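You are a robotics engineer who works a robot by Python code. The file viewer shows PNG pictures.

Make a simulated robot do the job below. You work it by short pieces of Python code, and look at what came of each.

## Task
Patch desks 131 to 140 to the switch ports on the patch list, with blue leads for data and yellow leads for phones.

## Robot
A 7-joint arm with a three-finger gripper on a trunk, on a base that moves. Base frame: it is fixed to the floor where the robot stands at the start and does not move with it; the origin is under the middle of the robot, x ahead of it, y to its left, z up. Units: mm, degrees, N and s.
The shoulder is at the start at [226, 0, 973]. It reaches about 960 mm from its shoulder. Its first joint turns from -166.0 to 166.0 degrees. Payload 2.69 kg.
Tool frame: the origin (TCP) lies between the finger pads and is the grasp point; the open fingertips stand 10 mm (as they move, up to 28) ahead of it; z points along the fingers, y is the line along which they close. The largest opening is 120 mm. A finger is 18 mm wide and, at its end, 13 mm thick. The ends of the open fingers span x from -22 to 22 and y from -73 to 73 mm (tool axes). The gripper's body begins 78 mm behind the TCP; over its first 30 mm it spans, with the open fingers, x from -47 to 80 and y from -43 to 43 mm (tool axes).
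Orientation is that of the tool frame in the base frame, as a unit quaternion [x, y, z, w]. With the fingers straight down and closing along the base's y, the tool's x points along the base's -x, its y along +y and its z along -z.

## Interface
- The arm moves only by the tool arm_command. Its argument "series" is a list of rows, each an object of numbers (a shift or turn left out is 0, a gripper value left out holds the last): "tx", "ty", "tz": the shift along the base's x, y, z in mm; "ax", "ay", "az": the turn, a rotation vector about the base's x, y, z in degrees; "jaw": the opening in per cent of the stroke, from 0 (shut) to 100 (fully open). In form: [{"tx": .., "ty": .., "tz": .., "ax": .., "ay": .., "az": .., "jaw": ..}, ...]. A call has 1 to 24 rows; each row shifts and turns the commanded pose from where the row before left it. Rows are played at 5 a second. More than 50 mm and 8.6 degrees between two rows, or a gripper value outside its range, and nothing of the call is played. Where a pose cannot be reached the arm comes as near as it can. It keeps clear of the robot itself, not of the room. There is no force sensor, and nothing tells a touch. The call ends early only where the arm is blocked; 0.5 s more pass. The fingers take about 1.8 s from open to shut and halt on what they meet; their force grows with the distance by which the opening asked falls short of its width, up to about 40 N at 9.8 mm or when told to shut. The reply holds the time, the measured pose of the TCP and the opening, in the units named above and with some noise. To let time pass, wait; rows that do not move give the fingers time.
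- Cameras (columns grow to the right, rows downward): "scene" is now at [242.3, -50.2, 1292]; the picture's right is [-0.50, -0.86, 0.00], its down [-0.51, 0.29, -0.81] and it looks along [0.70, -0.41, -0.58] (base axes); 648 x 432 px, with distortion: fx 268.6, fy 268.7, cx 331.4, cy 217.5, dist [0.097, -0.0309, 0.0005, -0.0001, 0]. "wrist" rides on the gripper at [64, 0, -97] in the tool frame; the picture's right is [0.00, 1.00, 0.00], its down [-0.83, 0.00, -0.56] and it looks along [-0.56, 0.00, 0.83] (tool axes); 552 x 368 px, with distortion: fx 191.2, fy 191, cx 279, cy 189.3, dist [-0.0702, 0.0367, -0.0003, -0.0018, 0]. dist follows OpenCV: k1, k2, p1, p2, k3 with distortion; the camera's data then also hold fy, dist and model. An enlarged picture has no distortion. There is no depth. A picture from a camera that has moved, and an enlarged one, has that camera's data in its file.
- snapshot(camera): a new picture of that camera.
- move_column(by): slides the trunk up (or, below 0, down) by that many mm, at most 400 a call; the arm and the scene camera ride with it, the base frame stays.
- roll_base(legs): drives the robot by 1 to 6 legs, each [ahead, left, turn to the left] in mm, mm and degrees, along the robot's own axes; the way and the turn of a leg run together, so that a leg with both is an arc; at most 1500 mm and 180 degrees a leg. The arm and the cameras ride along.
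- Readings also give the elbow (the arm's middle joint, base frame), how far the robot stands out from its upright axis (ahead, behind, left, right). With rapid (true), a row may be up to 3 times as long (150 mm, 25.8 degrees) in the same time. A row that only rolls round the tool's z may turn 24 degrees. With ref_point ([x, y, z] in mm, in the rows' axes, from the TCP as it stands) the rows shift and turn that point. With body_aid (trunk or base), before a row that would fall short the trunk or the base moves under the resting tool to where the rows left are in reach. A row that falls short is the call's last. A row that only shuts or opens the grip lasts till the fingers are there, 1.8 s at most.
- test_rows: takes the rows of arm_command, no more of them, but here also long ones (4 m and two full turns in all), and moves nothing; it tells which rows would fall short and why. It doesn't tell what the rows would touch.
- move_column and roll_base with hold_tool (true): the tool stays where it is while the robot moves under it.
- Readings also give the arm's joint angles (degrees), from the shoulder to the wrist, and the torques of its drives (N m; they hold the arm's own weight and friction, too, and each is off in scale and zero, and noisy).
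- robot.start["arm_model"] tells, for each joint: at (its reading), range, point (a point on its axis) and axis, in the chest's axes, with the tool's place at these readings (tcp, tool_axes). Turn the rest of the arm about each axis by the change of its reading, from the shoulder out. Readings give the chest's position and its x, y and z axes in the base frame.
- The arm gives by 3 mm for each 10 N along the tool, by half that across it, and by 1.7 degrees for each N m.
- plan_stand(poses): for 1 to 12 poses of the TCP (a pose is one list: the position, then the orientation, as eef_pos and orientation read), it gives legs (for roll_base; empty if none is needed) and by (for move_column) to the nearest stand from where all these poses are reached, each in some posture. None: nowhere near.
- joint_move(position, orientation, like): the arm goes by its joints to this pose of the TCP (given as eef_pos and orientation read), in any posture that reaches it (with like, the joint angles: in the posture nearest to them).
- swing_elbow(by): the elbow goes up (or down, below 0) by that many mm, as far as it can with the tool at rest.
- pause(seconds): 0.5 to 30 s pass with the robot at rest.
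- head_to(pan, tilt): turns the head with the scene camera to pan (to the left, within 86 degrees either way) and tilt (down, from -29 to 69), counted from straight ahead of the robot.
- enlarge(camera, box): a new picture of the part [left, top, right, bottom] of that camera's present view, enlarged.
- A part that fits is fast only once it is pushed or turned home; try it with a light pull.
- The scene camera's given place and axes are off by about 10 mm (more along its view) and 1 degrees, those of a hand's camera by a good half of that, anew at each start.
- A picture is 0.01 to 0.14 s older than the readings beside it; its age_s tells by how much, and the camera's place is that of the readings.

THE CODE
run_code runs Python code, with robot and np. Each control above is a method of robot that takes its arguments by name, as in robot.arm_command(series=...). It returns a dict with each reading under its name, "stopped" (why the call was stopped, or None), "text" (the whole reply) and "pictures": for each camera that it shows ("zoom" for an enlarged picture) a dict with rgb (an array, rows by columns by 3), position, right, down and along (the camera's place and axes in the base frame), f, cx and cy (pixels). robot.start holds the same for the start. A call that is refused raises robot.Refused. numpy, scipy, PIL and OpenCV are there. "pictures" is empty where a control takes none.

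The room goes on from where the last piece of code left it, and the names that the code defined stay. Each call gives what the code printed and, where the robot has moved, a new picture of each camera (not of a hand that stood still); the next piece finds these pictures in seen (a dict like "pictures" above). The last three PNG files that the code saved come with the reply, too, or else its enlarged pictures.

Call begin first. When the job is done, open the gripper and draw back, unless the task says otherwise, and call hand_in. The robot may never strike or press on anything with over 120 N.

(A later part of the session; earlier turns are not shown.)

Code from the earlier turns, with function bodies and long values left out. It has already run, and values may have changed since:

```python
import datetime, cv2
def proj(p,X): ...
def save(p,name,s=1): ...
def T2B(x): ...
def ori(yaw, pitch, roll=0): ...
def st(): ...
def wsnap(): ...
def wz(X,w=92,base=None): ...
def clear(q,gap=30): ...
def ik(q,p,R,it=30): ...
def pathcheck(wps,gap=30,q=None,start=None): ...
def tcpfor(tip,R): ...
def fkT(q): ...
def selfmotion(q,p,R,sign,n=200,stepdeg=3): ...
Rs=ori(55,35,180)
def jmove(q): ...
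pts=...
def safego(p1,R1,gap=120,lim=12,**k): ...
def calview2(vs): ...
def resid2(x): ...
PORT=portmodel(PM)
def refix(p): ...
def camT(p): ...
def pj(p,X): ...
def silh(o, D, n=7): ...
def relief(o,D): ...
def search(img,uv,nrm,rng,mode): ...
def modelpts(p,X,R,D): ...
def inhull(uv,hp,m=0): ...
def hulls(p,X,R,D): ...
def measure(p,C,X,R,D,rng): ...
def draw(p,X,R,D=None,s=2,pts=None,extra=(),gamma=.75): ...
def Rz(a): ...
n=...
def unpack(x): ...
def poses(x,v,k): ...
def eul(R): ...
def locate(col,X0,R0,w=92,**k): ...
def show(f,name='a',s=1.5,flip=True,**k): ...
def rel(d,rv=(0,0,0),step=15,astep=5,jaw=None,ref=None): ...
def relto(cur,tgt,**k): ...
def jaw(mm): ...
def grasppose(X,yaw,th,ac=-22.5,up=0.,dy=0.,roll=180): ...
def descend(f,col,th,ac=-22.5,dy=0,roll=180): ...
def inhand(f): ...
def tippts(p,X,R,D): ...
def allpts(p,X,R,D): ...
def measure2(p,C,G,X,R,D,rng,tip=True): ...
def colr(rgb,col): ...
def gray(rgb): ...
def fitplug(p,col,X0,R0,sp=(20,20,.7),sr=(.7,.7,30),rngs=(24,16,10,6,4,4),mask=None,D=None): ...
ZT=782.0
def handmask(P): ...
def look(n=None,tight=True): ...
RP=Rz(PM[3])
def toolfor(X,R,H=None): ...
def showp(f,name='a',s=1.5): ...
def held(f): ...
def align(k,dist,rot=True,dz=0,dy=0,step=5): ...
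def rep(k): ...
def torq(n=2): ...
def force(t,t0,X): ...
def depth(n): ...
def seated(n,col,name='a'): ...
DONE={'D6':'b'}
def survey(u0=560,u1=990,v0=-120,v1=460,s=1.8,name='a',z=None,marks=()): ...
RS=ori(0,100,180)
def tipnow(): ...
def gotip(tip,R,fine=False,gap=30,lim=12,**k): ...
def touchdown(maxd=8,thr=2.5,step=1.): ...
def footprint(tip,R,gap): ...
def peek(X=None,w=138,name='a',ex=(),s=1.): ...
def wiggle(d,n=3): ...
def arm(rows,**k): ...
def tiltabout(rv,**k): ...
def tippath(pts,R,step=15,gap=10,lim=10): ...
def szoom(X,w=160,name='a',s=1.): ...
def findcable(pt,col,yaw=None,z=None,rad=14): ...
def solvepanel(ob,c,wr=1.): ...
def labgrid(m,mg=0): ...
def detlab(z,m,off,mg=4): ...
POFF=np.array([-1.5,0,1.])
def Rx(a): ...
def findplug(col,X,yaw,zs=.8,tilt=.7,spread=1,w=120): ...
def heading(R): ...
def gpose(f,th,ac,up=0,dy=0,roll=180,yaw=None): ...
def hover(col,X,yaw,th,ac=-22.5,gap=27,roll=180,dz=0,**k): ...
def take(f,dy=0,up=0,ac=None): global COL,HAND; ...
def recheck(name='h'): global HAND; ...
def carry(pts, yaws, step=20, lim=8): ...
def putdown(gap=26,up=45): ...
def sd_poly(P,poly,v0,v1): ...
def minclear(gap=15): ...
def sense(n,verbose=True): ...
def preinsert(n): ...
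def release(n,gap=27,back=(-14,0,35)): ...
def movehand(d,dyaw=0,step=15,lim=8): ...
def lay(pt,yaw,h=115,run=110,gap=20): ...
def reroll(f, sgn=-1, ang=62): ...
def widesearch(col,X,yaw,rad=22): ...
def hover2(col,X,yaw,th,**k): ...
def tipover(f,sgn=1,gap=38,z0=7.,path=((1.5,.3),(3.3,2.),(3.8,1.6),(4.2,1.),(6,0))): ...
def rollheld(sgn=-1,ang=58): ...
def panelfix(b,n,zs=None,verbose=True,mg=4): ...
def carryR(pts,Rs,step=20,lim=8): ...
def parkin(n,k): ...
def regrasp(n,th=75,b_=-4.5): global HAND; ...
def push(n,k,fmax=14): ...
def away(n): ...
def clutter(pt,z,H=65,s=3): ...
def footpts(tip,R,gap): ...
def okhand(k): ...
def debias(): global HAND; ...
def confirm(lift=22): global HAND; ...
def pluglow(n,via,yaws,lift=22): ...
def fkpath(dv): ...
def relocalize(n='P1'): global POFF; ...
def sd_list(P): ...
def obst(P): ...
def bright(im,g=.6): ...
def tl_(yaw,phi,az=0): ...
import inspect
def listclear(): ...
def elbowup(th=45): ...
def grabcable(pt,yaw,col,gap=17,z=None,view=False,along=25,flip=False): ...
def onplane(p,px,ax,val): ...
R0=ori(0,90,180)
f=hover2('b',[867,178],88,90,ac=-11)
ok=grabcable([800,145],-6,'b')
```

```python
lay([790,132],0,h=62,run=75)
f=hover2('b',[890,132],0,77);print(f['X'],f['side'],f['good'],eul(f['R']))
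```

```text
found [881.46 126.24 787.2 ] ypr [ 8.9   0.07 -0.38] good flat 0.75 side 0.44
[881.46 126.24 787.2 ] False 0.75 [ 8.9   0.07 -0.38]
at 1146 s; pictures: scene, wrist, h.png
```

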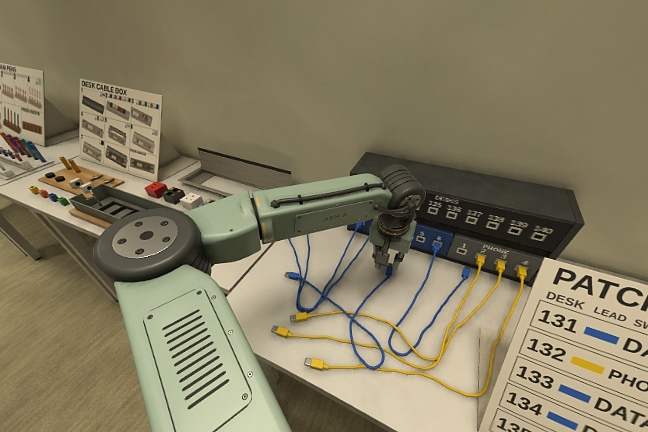

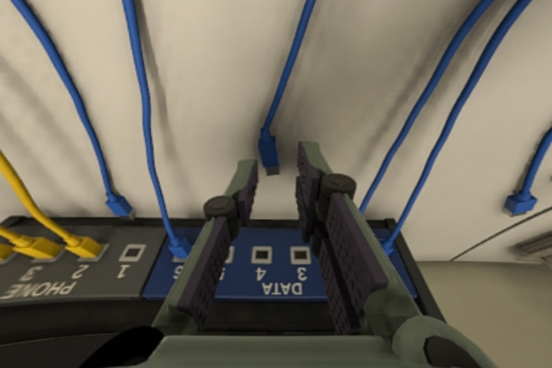

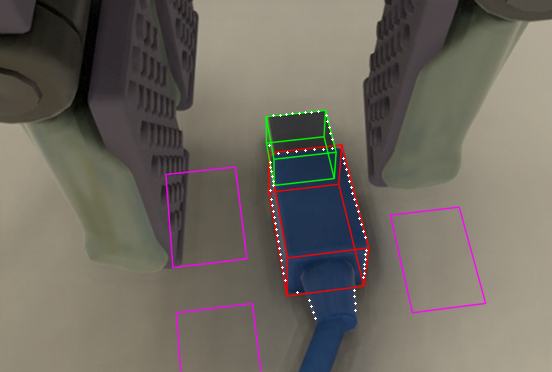

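```python
ok=take(f);print(ok)
if ok: print(pluglow('D4',[[900,120,835]],[0]))
print(DONE)
```

```text
took: F [-0.2  -0.09 -0.34] good 0.66 hand [-22.94   2.41  31.11] gap 14.7
True
in hand shift [ 0.46 -0.13  0.51] ypr [ 8.34  0.27 -0.3 ] good 0.30 med 0.26 gap 14.7
rot in hand [ 0.19 -0.19 -0.45]
{'wrist-panel': 43, 'hand-panel': 30, 'fing-panel': 27, 'fing-table': 40}
D4 front-port [-27.22  -1.24  -1.63] ypr [-0.31 -0.01 -0.16]
D4 front-port [-17.43  -0.38  -0.31] ypr [ 0.2  -0.02 -0.2 ]
D4 front-port [-16.89   0.99  -0.39] ypr [ 0.19 -0.02 -0.22]
in [-7.47  0.19  0.09] F [ 2.67 -0.2  -0.44]
home [0.08 0.06 0.17] F [12.26 -0.94 -0.86]
pull [-3.39  1.35  2.07] [0.05 0.08 0.11]
D4 seated: front-port [-0.04  0.18  0.1 ] good 0.40
True
{'D6': 'b', 'P4': 'y', 'P3': 'y', 'P2': 'y', 'D2': 'b', 'D1': 'b', 'D4': 'b'}
at 1178 s; pictures: scene, wrist, h.png, p.png, s.png
```

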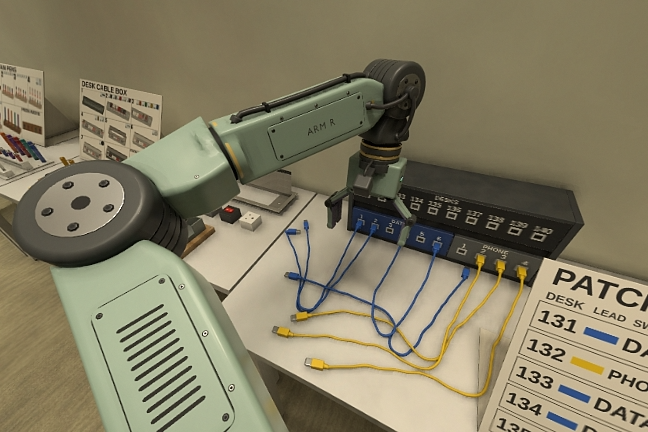

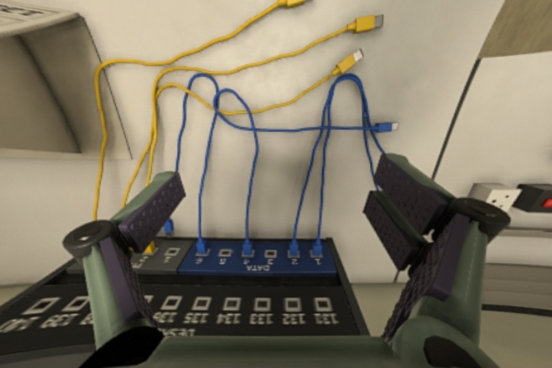

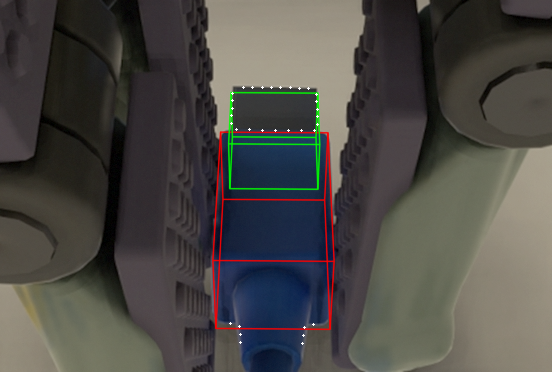

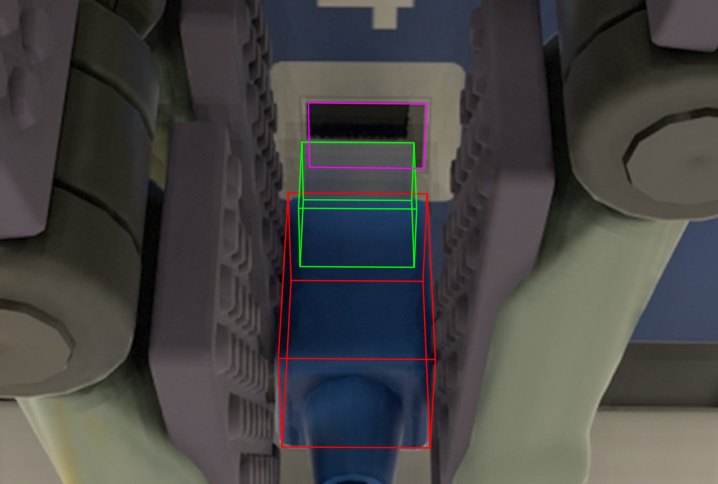

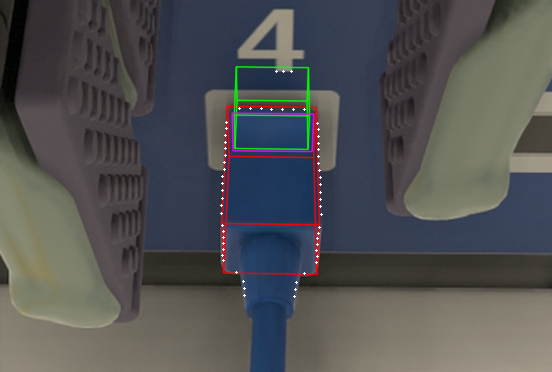

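```python
gotip([830,20,930],RS,gap=120);p=survey(660,990,-140,260,s=2.4)
```

```text
at 1180 s; pictures: scene, wrist, a.png
```

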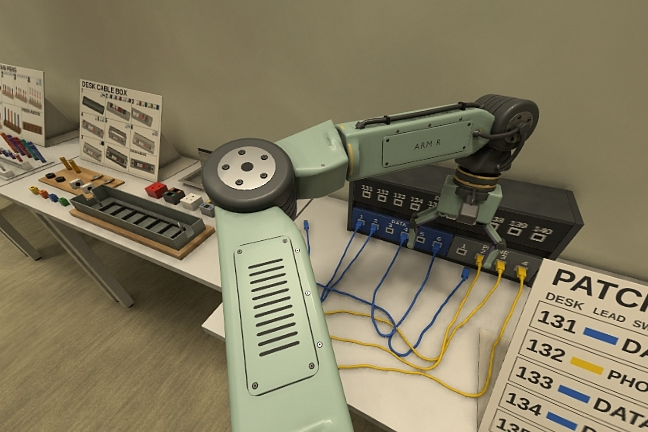

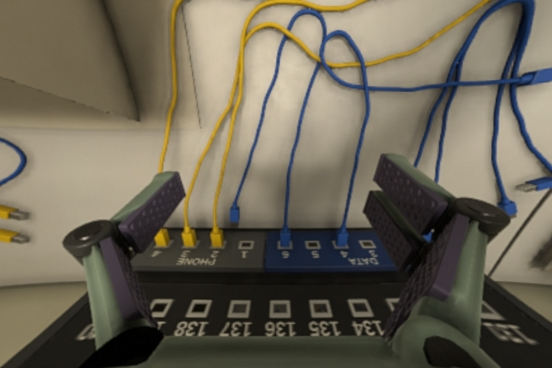

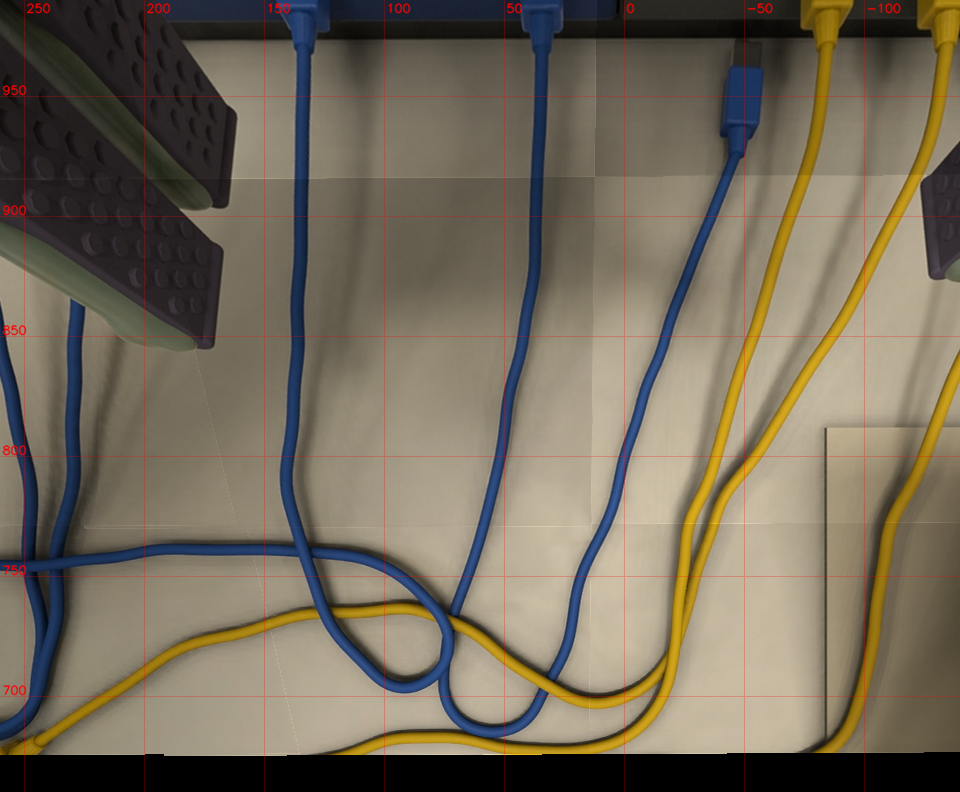

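```python
ok=grabcable([875,-27],-20,'b',along=12);print(ok)
if ok:
    movehand([-35,18,12]);movehand([-10,40,75],15);robot.pause(seconds=.5);z=szoom([870,40,830],w=150,name='a');st()
```

```text
cable (np.float64(3.4915899824576995), array([875.27, -27.07]), np.float64(-21.190417536530617), np.float64(6.39099270869311))
touch after 6.0 F [-0.3  -0.41 -4.  ] tip [876.   -25.86 781.47]
gap 4.7 listclear 53 51 51 51
True
t 1196.0 pos [833.4   30.28 893.2 ] z [-0. -0. -1.] x [-0.99  0.11  0.  ] gap 3.6 q [-56.7, 105.3, 86.8, 108.9, -105.7, -88.0, -45.8] elb [ 587.55  294.65 1131.3 ]
at 1199 s; pictures: scene, wrist, a.png
```

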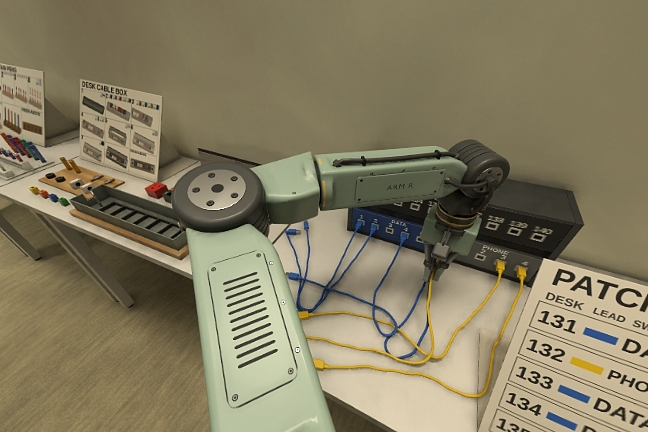

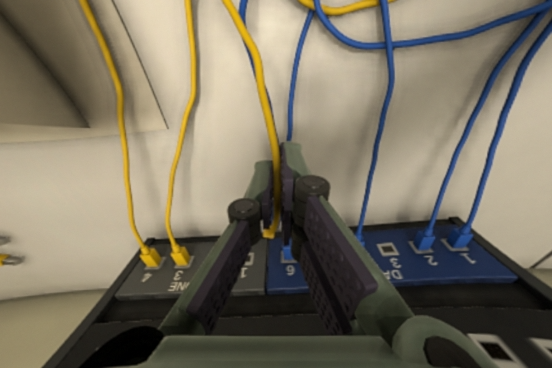

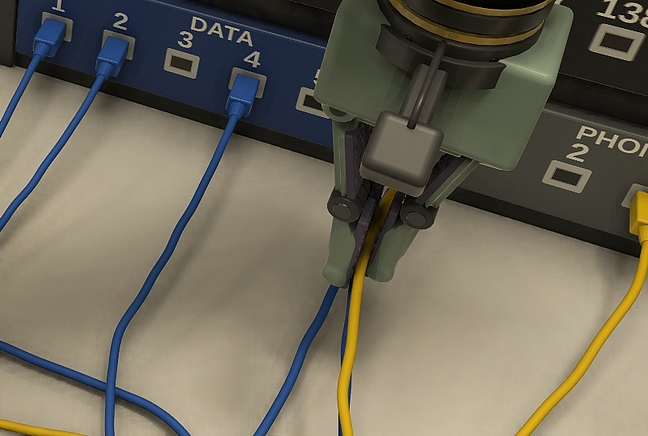

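```python
DONE.pop('P2')
peek(tipnow()[0]+[40,0,-20],w=200,name='a');z=szoom(PORT['P2'],w=60,name='b')
```

```text
at 1199 s; pictures: a.png, b.png
```

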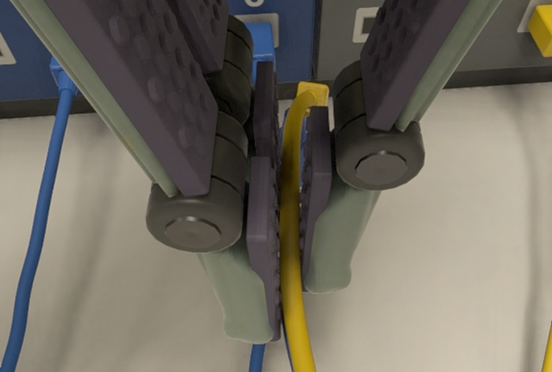

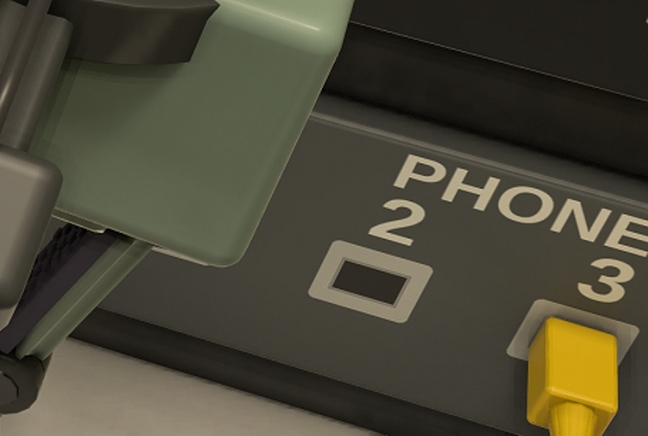

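```python
R=ori(-15,90,180)
tippath([[850,-15,870],[862,-25,848],[835,-17,815],[805,-10,ZT+4]],R,step=10);robot.pause(seconds=.5);z=szoom([860,-20,790],w=130,name='b')
jaw(18);robot.pause(seconds=.5);rel([0,0,60]);gotip([830,20,930],RS,gap=120,jaw=100);p=survey(660,990,-140,260,s=2.4)
```

```text
at 1207 s; pictures: scene, wrist, b.png, a.png
```

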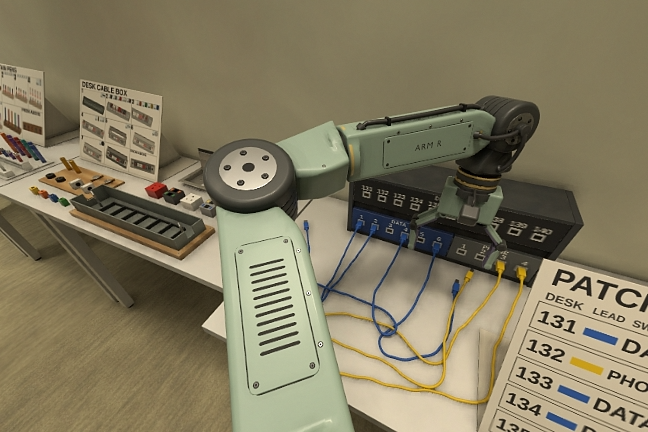

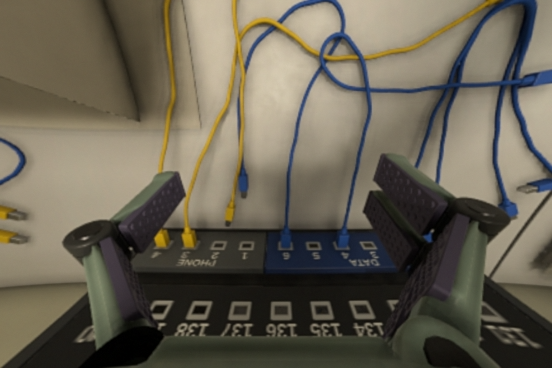

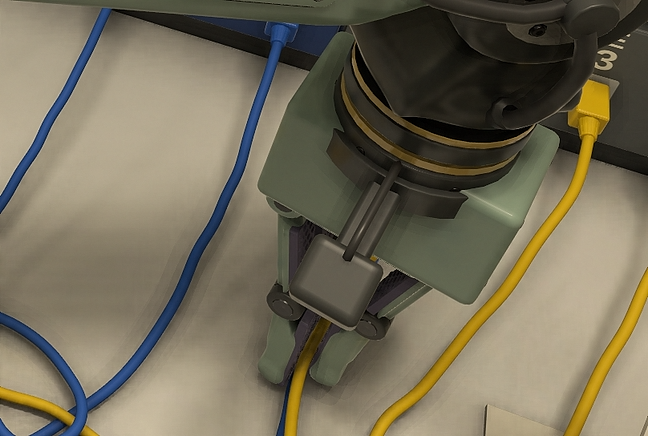

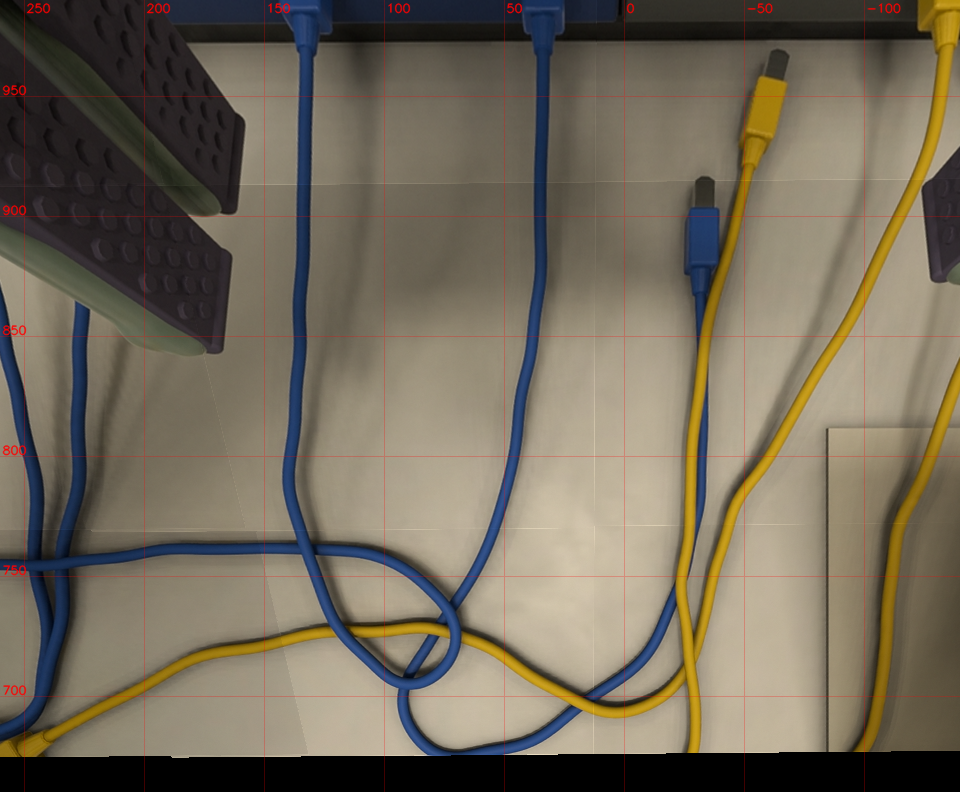

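```python
f=hover2('y',[956,-62],-13,77,gap=24);print(f['X'],f['side'],f['good'],eul(f['R']),minclear())
```

```text
found [952.63 -58.93 788.86] ypr [-14.21  -0.05  89.91] good flat 0.26 side 0.76
[952.63 -58.93 788.86] True 0.7613636363636364 [-14.21  -0.05  89.91] {'fore-list': 45, 'wrist-panel': 32, 'hand-panel': 17, 'fing-panel': 14, 'fing-table': 29}
at 1210 s; pictures: scene, wrist, h.png
```

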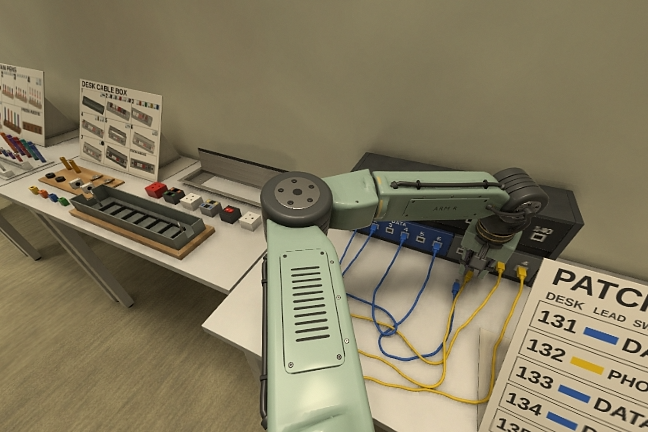

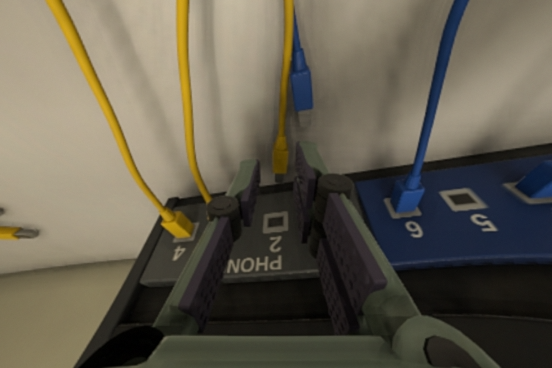

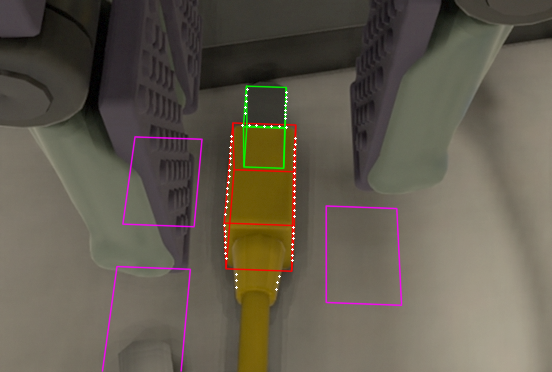

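```python
g0=gpose(f,77,-11,20);g1=gpose(f,77,-11,2);g2=gpose(f,77,-30,2);g3=gpose(f,77,-24,25)
print(pathcheck([g0,g1,g2],gap=24))
relto(f['tool'],g0);t0=torq(1);relto(g0,g1,step=4);print(force(torq(1),t0,f['X']),minclear());relto(g1,g2,step=4);print(force(torq(1),t0,f['X']));relto(g2,g3)
f=hover2('y',[952.6,-59],-14,77,gap=24);print(f['X'],f['side'],f['good'],eul(f['R']),minclear())
```

```text
({'fore-list': 36, 'wrist-panel': 24, 'hand-panel': 9, 'fing-panel': 5, 'fing-table': 1}, array([-44.,  99.,  96., 103., -88., -73., -46.]), 0.0)
[-0.3   0.17  0.93] {'wrist-panel': 22, 'hand-panel': 6, 'fing-panel': 3, 'fing-table': 3}
[-0.01 -0.17 -0.57]
found [954.51 -60.02 788.7 ] ypr [-9.79 -0.01 89.45] good flat 0.35 side 0.74
[954.51 -60.02 788.7 ] True 0.7386363636363636 [-9.79 -0.01 89.45] {'fore-list': 45, 'wrist-panel': 37, 'hand-panel': 22, 'fing-panel': 18, 'fing-table': 31}
at 1217 s; pictures: scene, wrist, h.png
```

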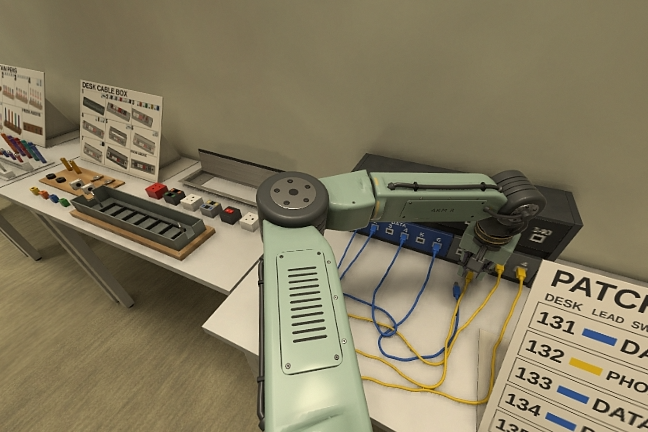

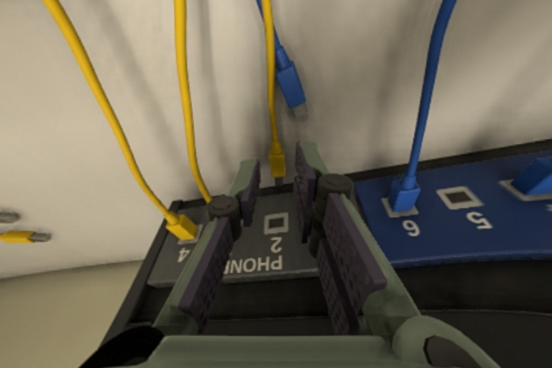

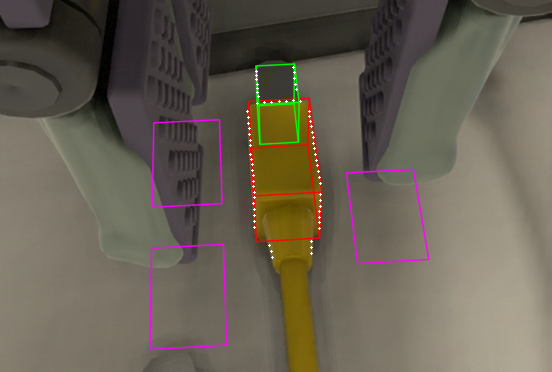

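```python
ok=take(f);print(ok);print(confirm(22))
n='135' if '135' in PORT else 135
pts=[[915,-20,860],[905,50,915],[920,PORT[n][1],931],PORT[n]+[-28,0,1]];Rs=[RP@Rx(90),RP@Rx(90),RP,RP]
T=[toolfor(p,R) for p,R in zip(pts,Rs)]
for i in range(1,5): print(pathcheck(T[:i],gap=15),T[i-1][1][:,2])
```

```text
Traceback (most recent call last):
  File "code143", line 1, in <module>
    ok=take(f);print(ok);print(confirm(22))
  File "code68", line 32, in take
    if f2['good']<.3: show(f2,'h',s=1);raise RuntimeError('poor fit %.2f'%f2['good'])
                                       ^^^^^^^^^^^^^^^^^^^^^^^^^^^^^^^^^^^^^^^^^^^^^^
RuntimeError: poor fit 0.12
at 1219 s; pictures: scene, wrist, h.png
```

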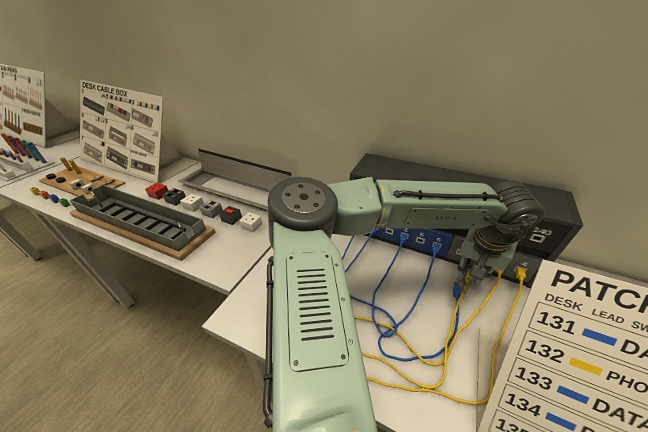

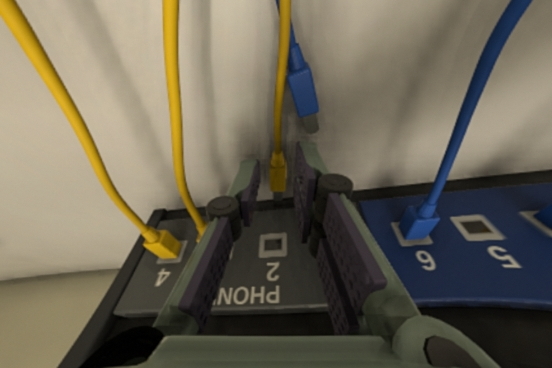

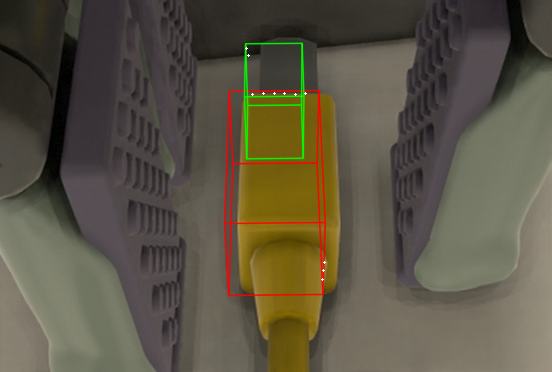

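```python
f2=findplug('y',f['X']-[0,1,1],-10,w=100);f2.update({k:f[k] for k in('col','th','ac','gap','roll','k')});print(f2['side'],f2['good'])
if f2['side'] and f2['good']>.5:
    ok=take(f2);print(ok);print(confirm(22))
    n='135' if '135' in PORT else 135
    pts=[[915,-20,860],[905,50,915],[920,PORT[n][1],931],PORT[n]+[-28,0,1]];Rs=[RP@Rx(90),RP@Rx(90),RP,RP]
    T=[toolfor(p,R) for p,R in zip(pts,Rs)]
    for i in range(1,5): print(pathcheck(T[:i],gap=15),T[i-1][1][:,2])
else: show(f2,'h',s=1)
```

```text
found [953.86 -62.27 788.67] ypr [-9.27 -0.04 89.96] good flat 0.24 side 0.66
True 0.6590909090909091
took: F [-0.41  0.1   1.03] good 0.62 hand [-22.18   2.83  29.23] gap 12.7
True
in hand shift [ 0.32 -0.05  0.24] ypr [-10.    -1.39  89.58] good 0.49 med 0.53 gap 12.7
rot in hand [-0.77 -0.84  0.8 ]
True
({'wrist-list': 40, 'hand-list': 39, 'fing-panel': 38}, array([-50., 105.,  89., 109., -94., -79., -60.]), 0.0) [ 0.22 -0.01 -0.98]
({'wrist-list': 40, 'hand-list': 39, 'fing-panel': 38}, array([ -60.,  108.,   83.,  109., -100.,  -82.,  -50.]), 0.0) [ 0.22 -0.01 -0.98]
({'upper-table': 38, 'fore-table': 27, 'wrist-list': 40, 'hand-list': 39, 'fing-panel': 38}, array([ -73.,   56.,   68.,   88., -140.,  -75.,  -17.]), 0.0) [ 0.22 -0.97  0.01]
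({'upper-table': 29, 'fore-table': 27, 'wrist-list': 40, 'hand-list': 39, 'hand-panel': 30, 'fing-panel': 29}, array([ -68.,   58.,   67.,   82., -140.,  -76.,  -15.]), 0.0) [ 0.22 -0.97  0.01]
at 1225 s; pictures: scene, wrist, h.png
```

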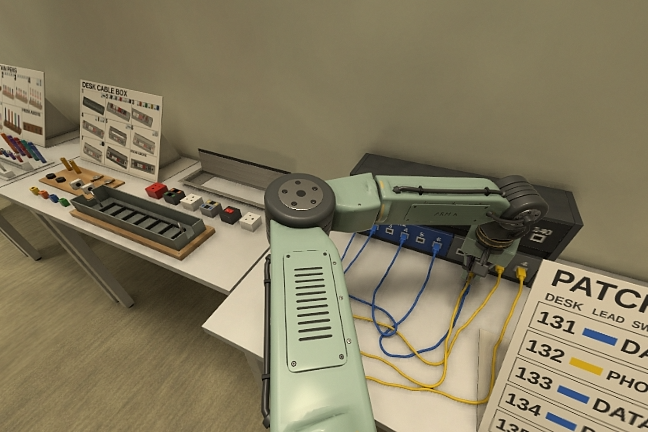

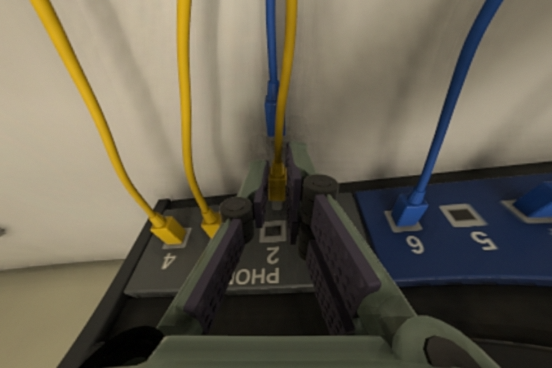

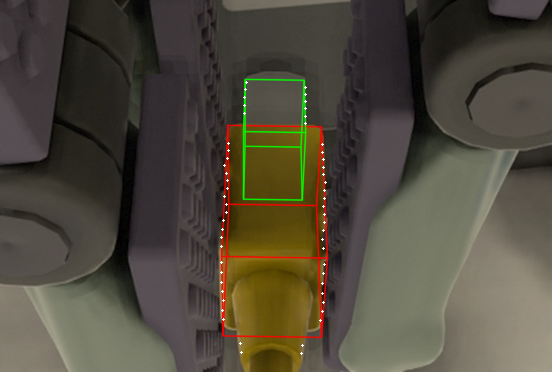

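```python
carryR(pts[:3],Rs[:3]);st();print(minclear())
if min(minclear().values(),default=99)>10:
    carryR(pts[3:],Rs[3:]);st();print(minclear());k=preinsert(n)
```

```text
t 1230.8 pos [890.12  91.58 933.7 ] z [ 0.22 -0.98  0.01] x [-0.98 -0.22  0.01] gap 12.7 q [-73.0, 55.5, 67.2, 88.1, -139.0, -75.7, -18.3] elb [485.9  303.49 842.1 ]
{'upper-table': 35, 'fore-table': 23}
t 1231.9 pos [918.94  88.89 933.  ] z [ 0.22 -0.98  0.01] x [-0.98 -0.22 -0.  ] gap 12.7 q [-68.2, 57.9, 66.2, 82.1, -140.1, -75.8, -15.8] elb [513.03 299.65 855.6 ]
{'upper-table': 26, 'fore-table': 28, 'wrist-panel': 42, 'hand-panel': 30, 'fing-panel': 29}
few marks []
Traceback (most recent call last):
  File "code145", line 3, in <module>
    carryR(pts[3:],Rs[3:]);st();print(minclear());k=preinsert(n)
                                                    ~~~~~~~~~^^^
  File "code73", line 11, in preinsert
    k=sense(n);align(k,-17);k=sense(n)
  File "code73", line 6, in sense
    if d is None: raise RuntimeError('no panel fix')
                  ^^^^^^^^^^^^^^^^^^^^^^^^^^^^^^^^^^
RuntimeError: no panel fix
at 1233 s; pictures: scene, wrist, 2462_zoom.png, 2463_zoom.png, 2464_zoom.png
```

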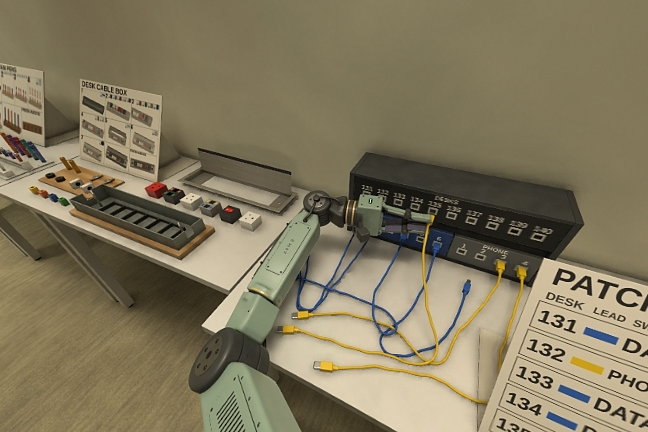

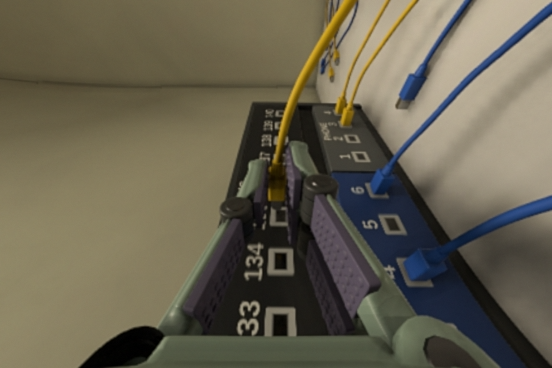

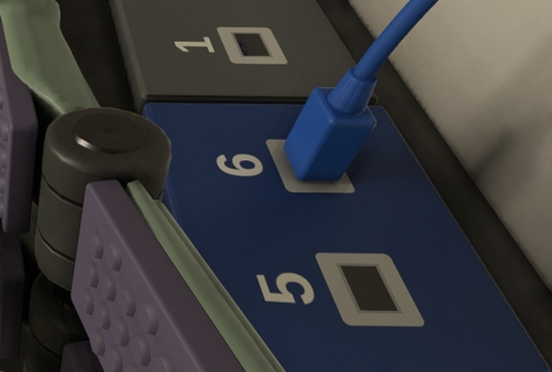

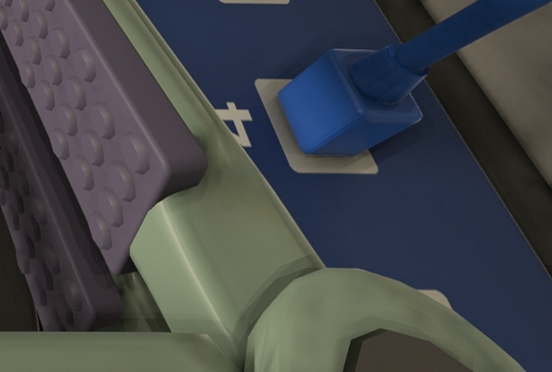

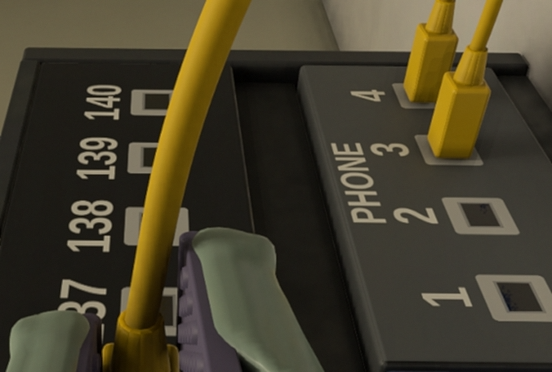

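```python
print(POFF)
b=wsnap();z=wz(PORT[n]+[0,30,0],150,base=b);im=z['rgb'].copy()
for m_ in PORT:
    c=proj(z,T2B(PORT[m_]+POFF))[0]
    if abs(c).max()<1000: cv2.circle(im,(int(c[0]),int(c[1])),3,(255,0,0),-1)
save(im,'a',1.5)
```

```text
[-0.58  0.16  2.54]
at 1233 s; pictures: a.png
```

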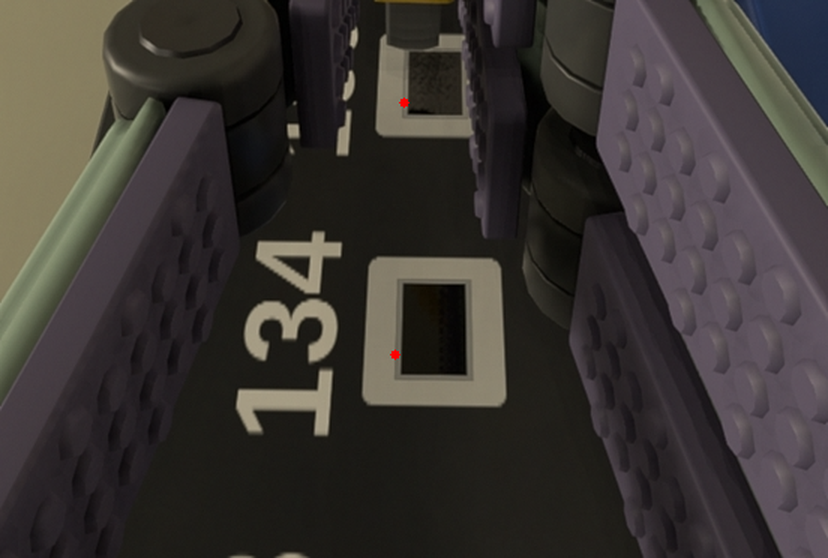

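```python
_pf=panelfix
def panelfix(b,n,zs=None,verbose=True,mg=4):
    global POFF
    d=_pf(b,n,zs,verbose,mg)
    if d is None or np.abs(d-POFF).max()>2.5:
        d2=_pf(b,n,zs,verbose,10)
        if d2 is not None:
            POFF=d2.copy();d3=_pf(b,n,zs,verbose,4);d=d2 if d3 is None else d3
    if d is not None: POFF=d.copy()
    return d
k=preinsert(n);print(POFF,minclear())
```

```text
few marks []
135 front-port [-29.9    0.38   3.65] ypr [-0.15 -0.06 -0.03]
135 front-port [-16.81  -0.13  -0.23] ypr [ 0.37  0.02 -0.04]
[-0.68 -1.33 -1.64] {'upper-table': 22, 'fore-table': 28, 'wrist-panel': 30, 'hand-panel': 18, 'fing-panel': 16}
at 1236 s; pictures: scene, wrist, p.png
```

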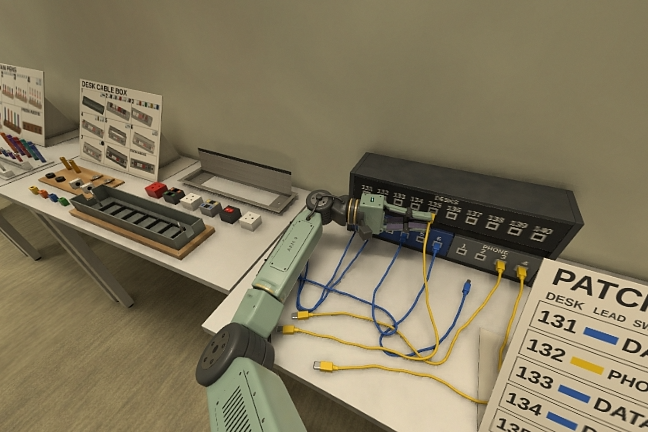

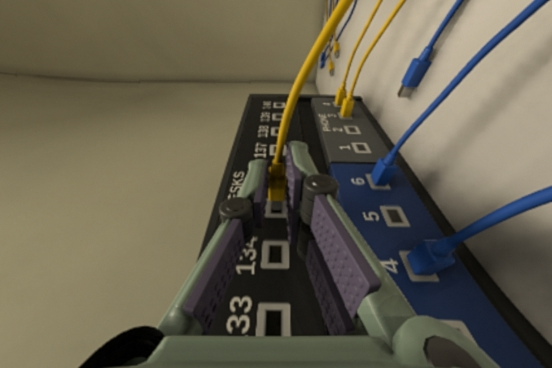

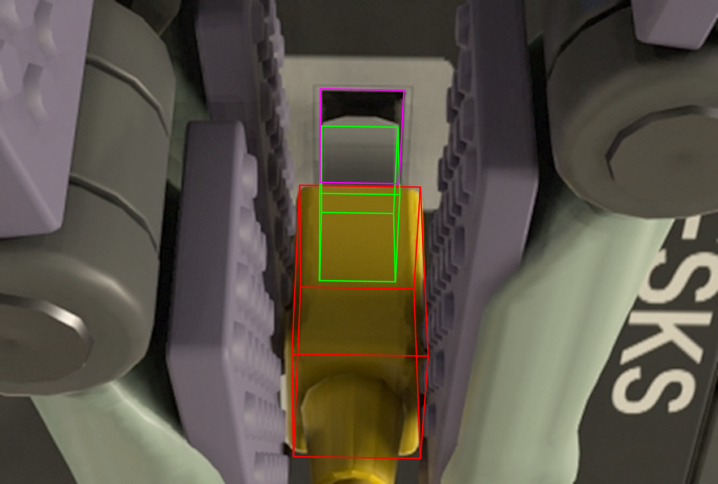

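```python
ok=parkin(n,k);print(ok,minclear())
if ok:
    k=regrasp(n);HAND=inhand(k);st()
```

```text
in [-6.43  0.02 -0.24] F [ 5.22 -0.69 -0.78]
True {'upper-table': 30, 'fore-table': 34, 'wrist-panel': 36, 'hand-panel': 24, 'fing-panel': 23}
UNSAFE {'wrist-panel': 39, 'hand-panel': 26, 'fing-panel': 8} [ -55.  111.   83.   94. -101.  -84.  -42.] 0.0
Traceback (most recent call last):
  File "code148", line 3, in <module>
    k=regrasp(n);HAND=inhand(k);st()
  File "code98", line 9, in regrasp
    tippath([c+[-50,40,25],c+[-50,0,45],c+[-30,0,30]],[Rot.from_rotvec([-50,0,0],degrees=True).as_matrix()@R,R,R],step=25,gap=26);robot.pause(seconds=.5)
    ~~~~~~~^^^^^^^^^^^^^^^^^^^^^^^^^^^^^^^^^^^^^^^^^^^^^^^^^^^^^^^^^^^^^^^^^^^^^^^^^^^^^^^^^^^^^^^^^^^^^^^^^^^^^^^^^^^^^^^^^^^^^^
  File "code57", line 5, in tippath
    if (w and min(w.values())<lim) or e>.01: print('UNSAFE',w,q,e);raise RuntimeError('unsafe')
                                                                   ^^^^^^^^^^^^^^^^^^^^^^^^^^^^
RuntimeError: unsafe
at 1242 s; pictures: scene, wrist, 2500_zoom.png, 2501_zoom.png, 2502_zoom.png
```

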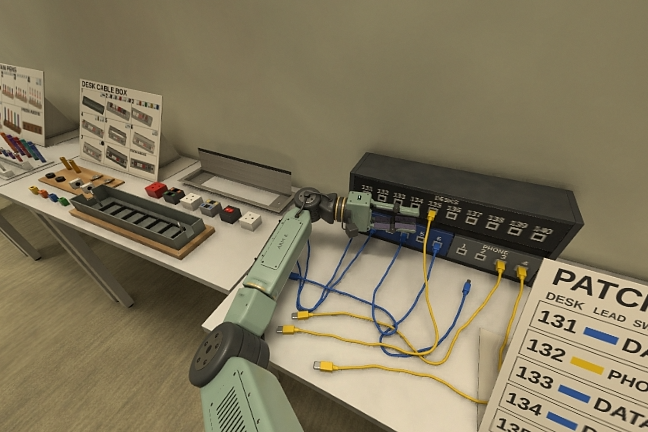

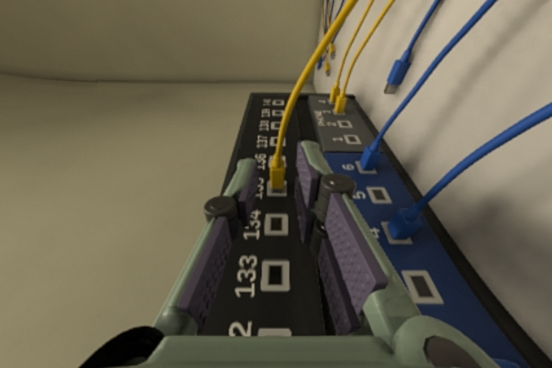

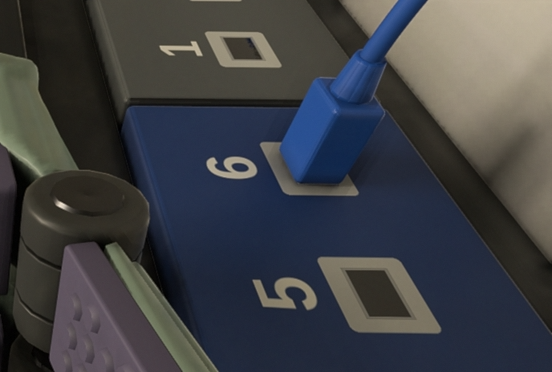

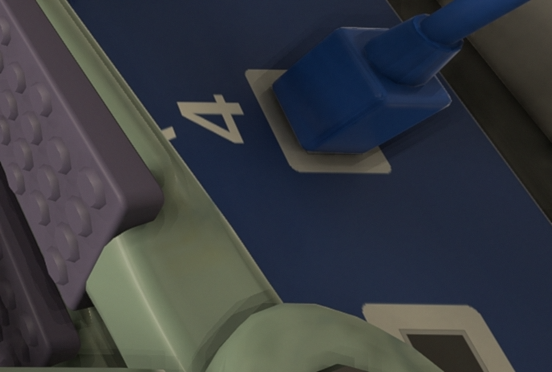

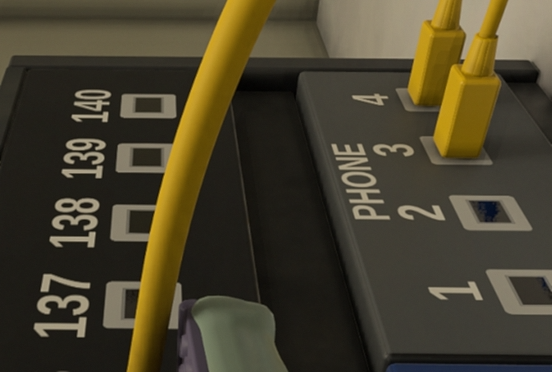

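```python
exec(inspect.getsource(regrasp).replace('step=25,gap=26)','step=25,gap=26,lim=5)').replace('c+[-4.5,0,0]','c+[-6,0,0]').replace('c+[-30,0,30]','c+[-32,0,30]'))
k=regrasp(n);HAND=inhand(k);st()
```

```text
in holder [-6.45  0.14  0.1 ] [-0.55  0.15  0.02] 0.4318181818181818
in holder [-6.71  0.15  0.18] [-0.51  0.19 -0.14] 0.625
[-22.96   2.5   26.26] 15.1
in hand shift [ 0.17 -0.09  0.17] ypr [ 0.05 -1.75 -0.39] good 0.36 med 0.37 gap 15.1
rot in hand [-0.25 -1.87  0.59]
t 1253.2 pos [913.95  63.44 951.2 ] z [ 0.25  0.01 -0.97] x [-0.97 -0.01 -0.25] gap 15.1 q [-57.7, 106.2, 82.0, 101.7, -96.8, -84.2, -46.4] elb [ 579.96  296.44 1143.2 ]
at 1254 s; pictures: scene, wrist, g.png, h.png
```

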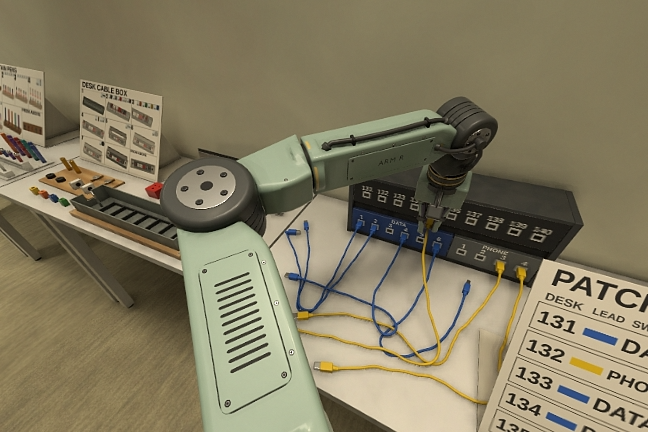

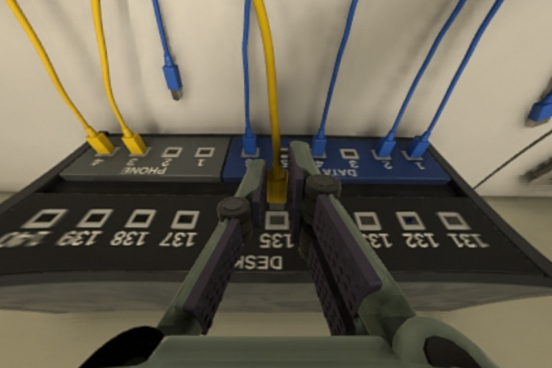

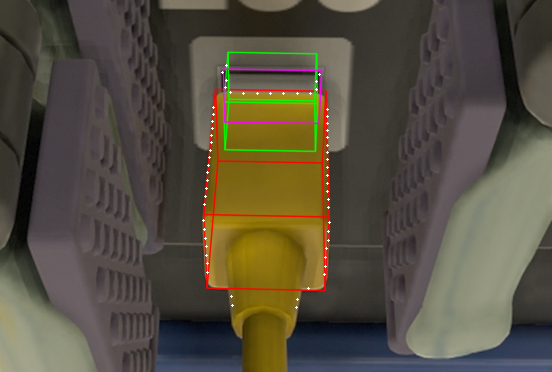

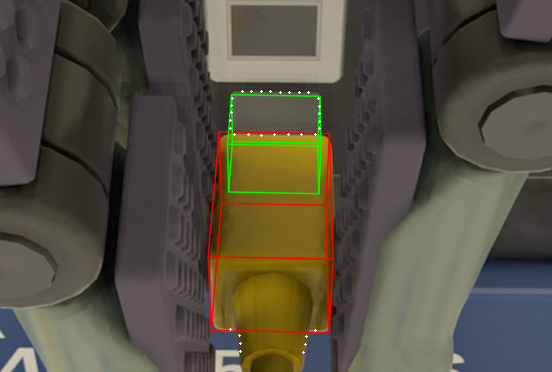

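```python
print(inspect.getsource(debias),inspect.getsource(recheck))
print(pluglow('P2',[[940,-20,915],[945,-70,880]],[0,0],lift=0));print(DONE)
```

```text
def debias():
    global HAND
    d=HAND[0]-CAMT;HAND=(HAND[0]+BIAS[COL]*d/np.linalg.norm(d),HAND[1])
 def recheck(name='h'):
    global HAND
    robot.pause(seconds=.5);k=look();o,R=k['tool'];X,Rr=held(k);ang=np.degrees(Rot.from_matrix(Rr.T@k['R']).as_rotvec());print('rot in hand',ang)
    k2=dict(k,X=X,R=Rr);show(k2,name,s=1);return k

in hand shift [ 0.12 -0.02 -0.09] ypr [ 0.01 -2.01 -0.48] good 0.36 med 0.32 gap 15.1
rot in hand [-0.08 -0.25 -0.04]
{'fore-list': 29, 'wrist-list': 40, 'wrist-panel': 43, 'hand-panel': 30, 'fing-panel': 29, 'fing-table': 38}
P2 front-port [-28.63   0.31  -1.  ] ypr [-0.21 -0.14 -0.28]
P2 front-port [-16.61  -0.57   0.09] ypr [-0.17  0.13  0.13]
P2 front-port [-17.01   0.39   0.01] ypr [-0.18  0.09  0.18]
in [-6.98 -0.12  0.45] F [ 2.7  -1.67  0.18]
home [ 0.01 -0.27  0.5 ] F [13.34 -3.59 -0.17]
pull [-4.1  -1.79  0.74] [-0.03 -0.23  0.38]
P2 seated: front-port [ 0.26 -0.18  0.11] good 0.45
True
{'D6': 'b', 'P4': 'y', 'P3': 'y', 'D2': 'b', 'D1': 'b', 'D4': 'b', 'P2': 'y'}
at 1282 s; pictures: scene, wrist, h.png, p.png, s.png
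```

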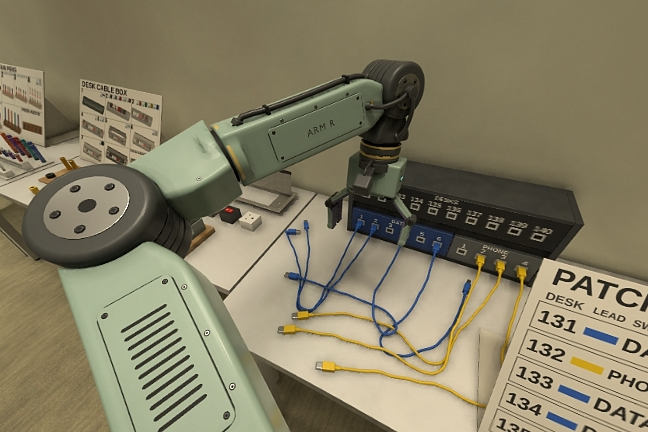

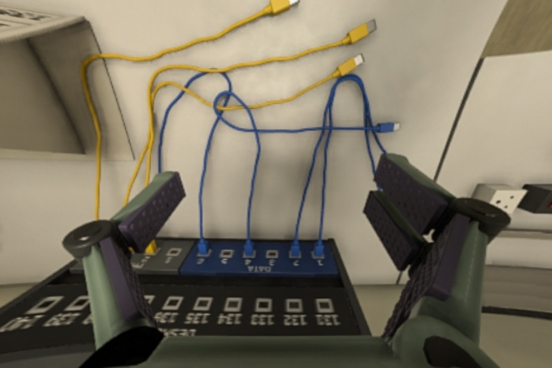

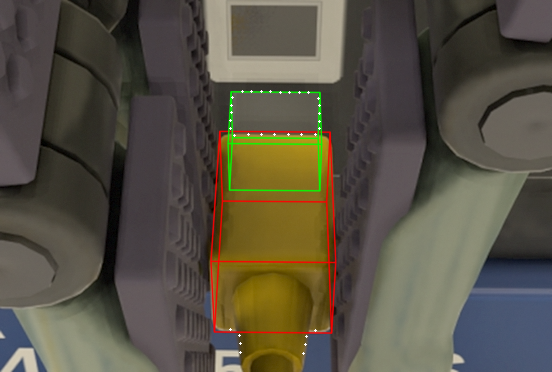

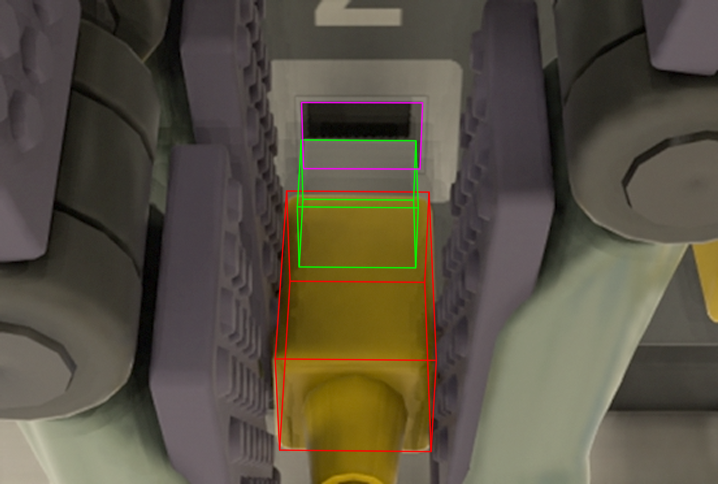

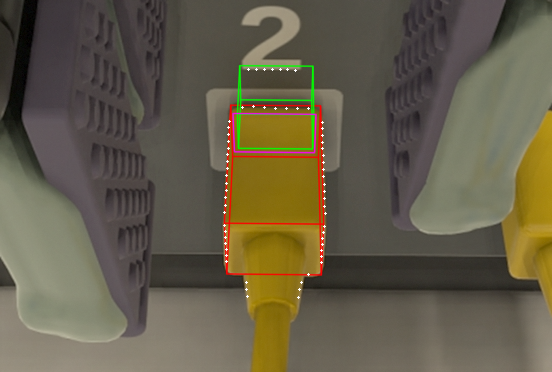

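```python
gotip([880,-30,900],ori(-10,90,180),gap=30,jaw=22/1.2);robot.pause(seconds=.5);peek([890,-40,800],w=170,name='a')
f=findplug('b',[915,-45,ZT+6],-15,w=100);show(f,'h',s=1);print(minclear())
```

```text
found [918.59 -47.08 789.01] ypr [-25.56   0.    90.06] good flat 0.07 side 0.09
{'hand-list': 43}
at 1285 s; pictures: scene, wrist, a.png, h.png
```

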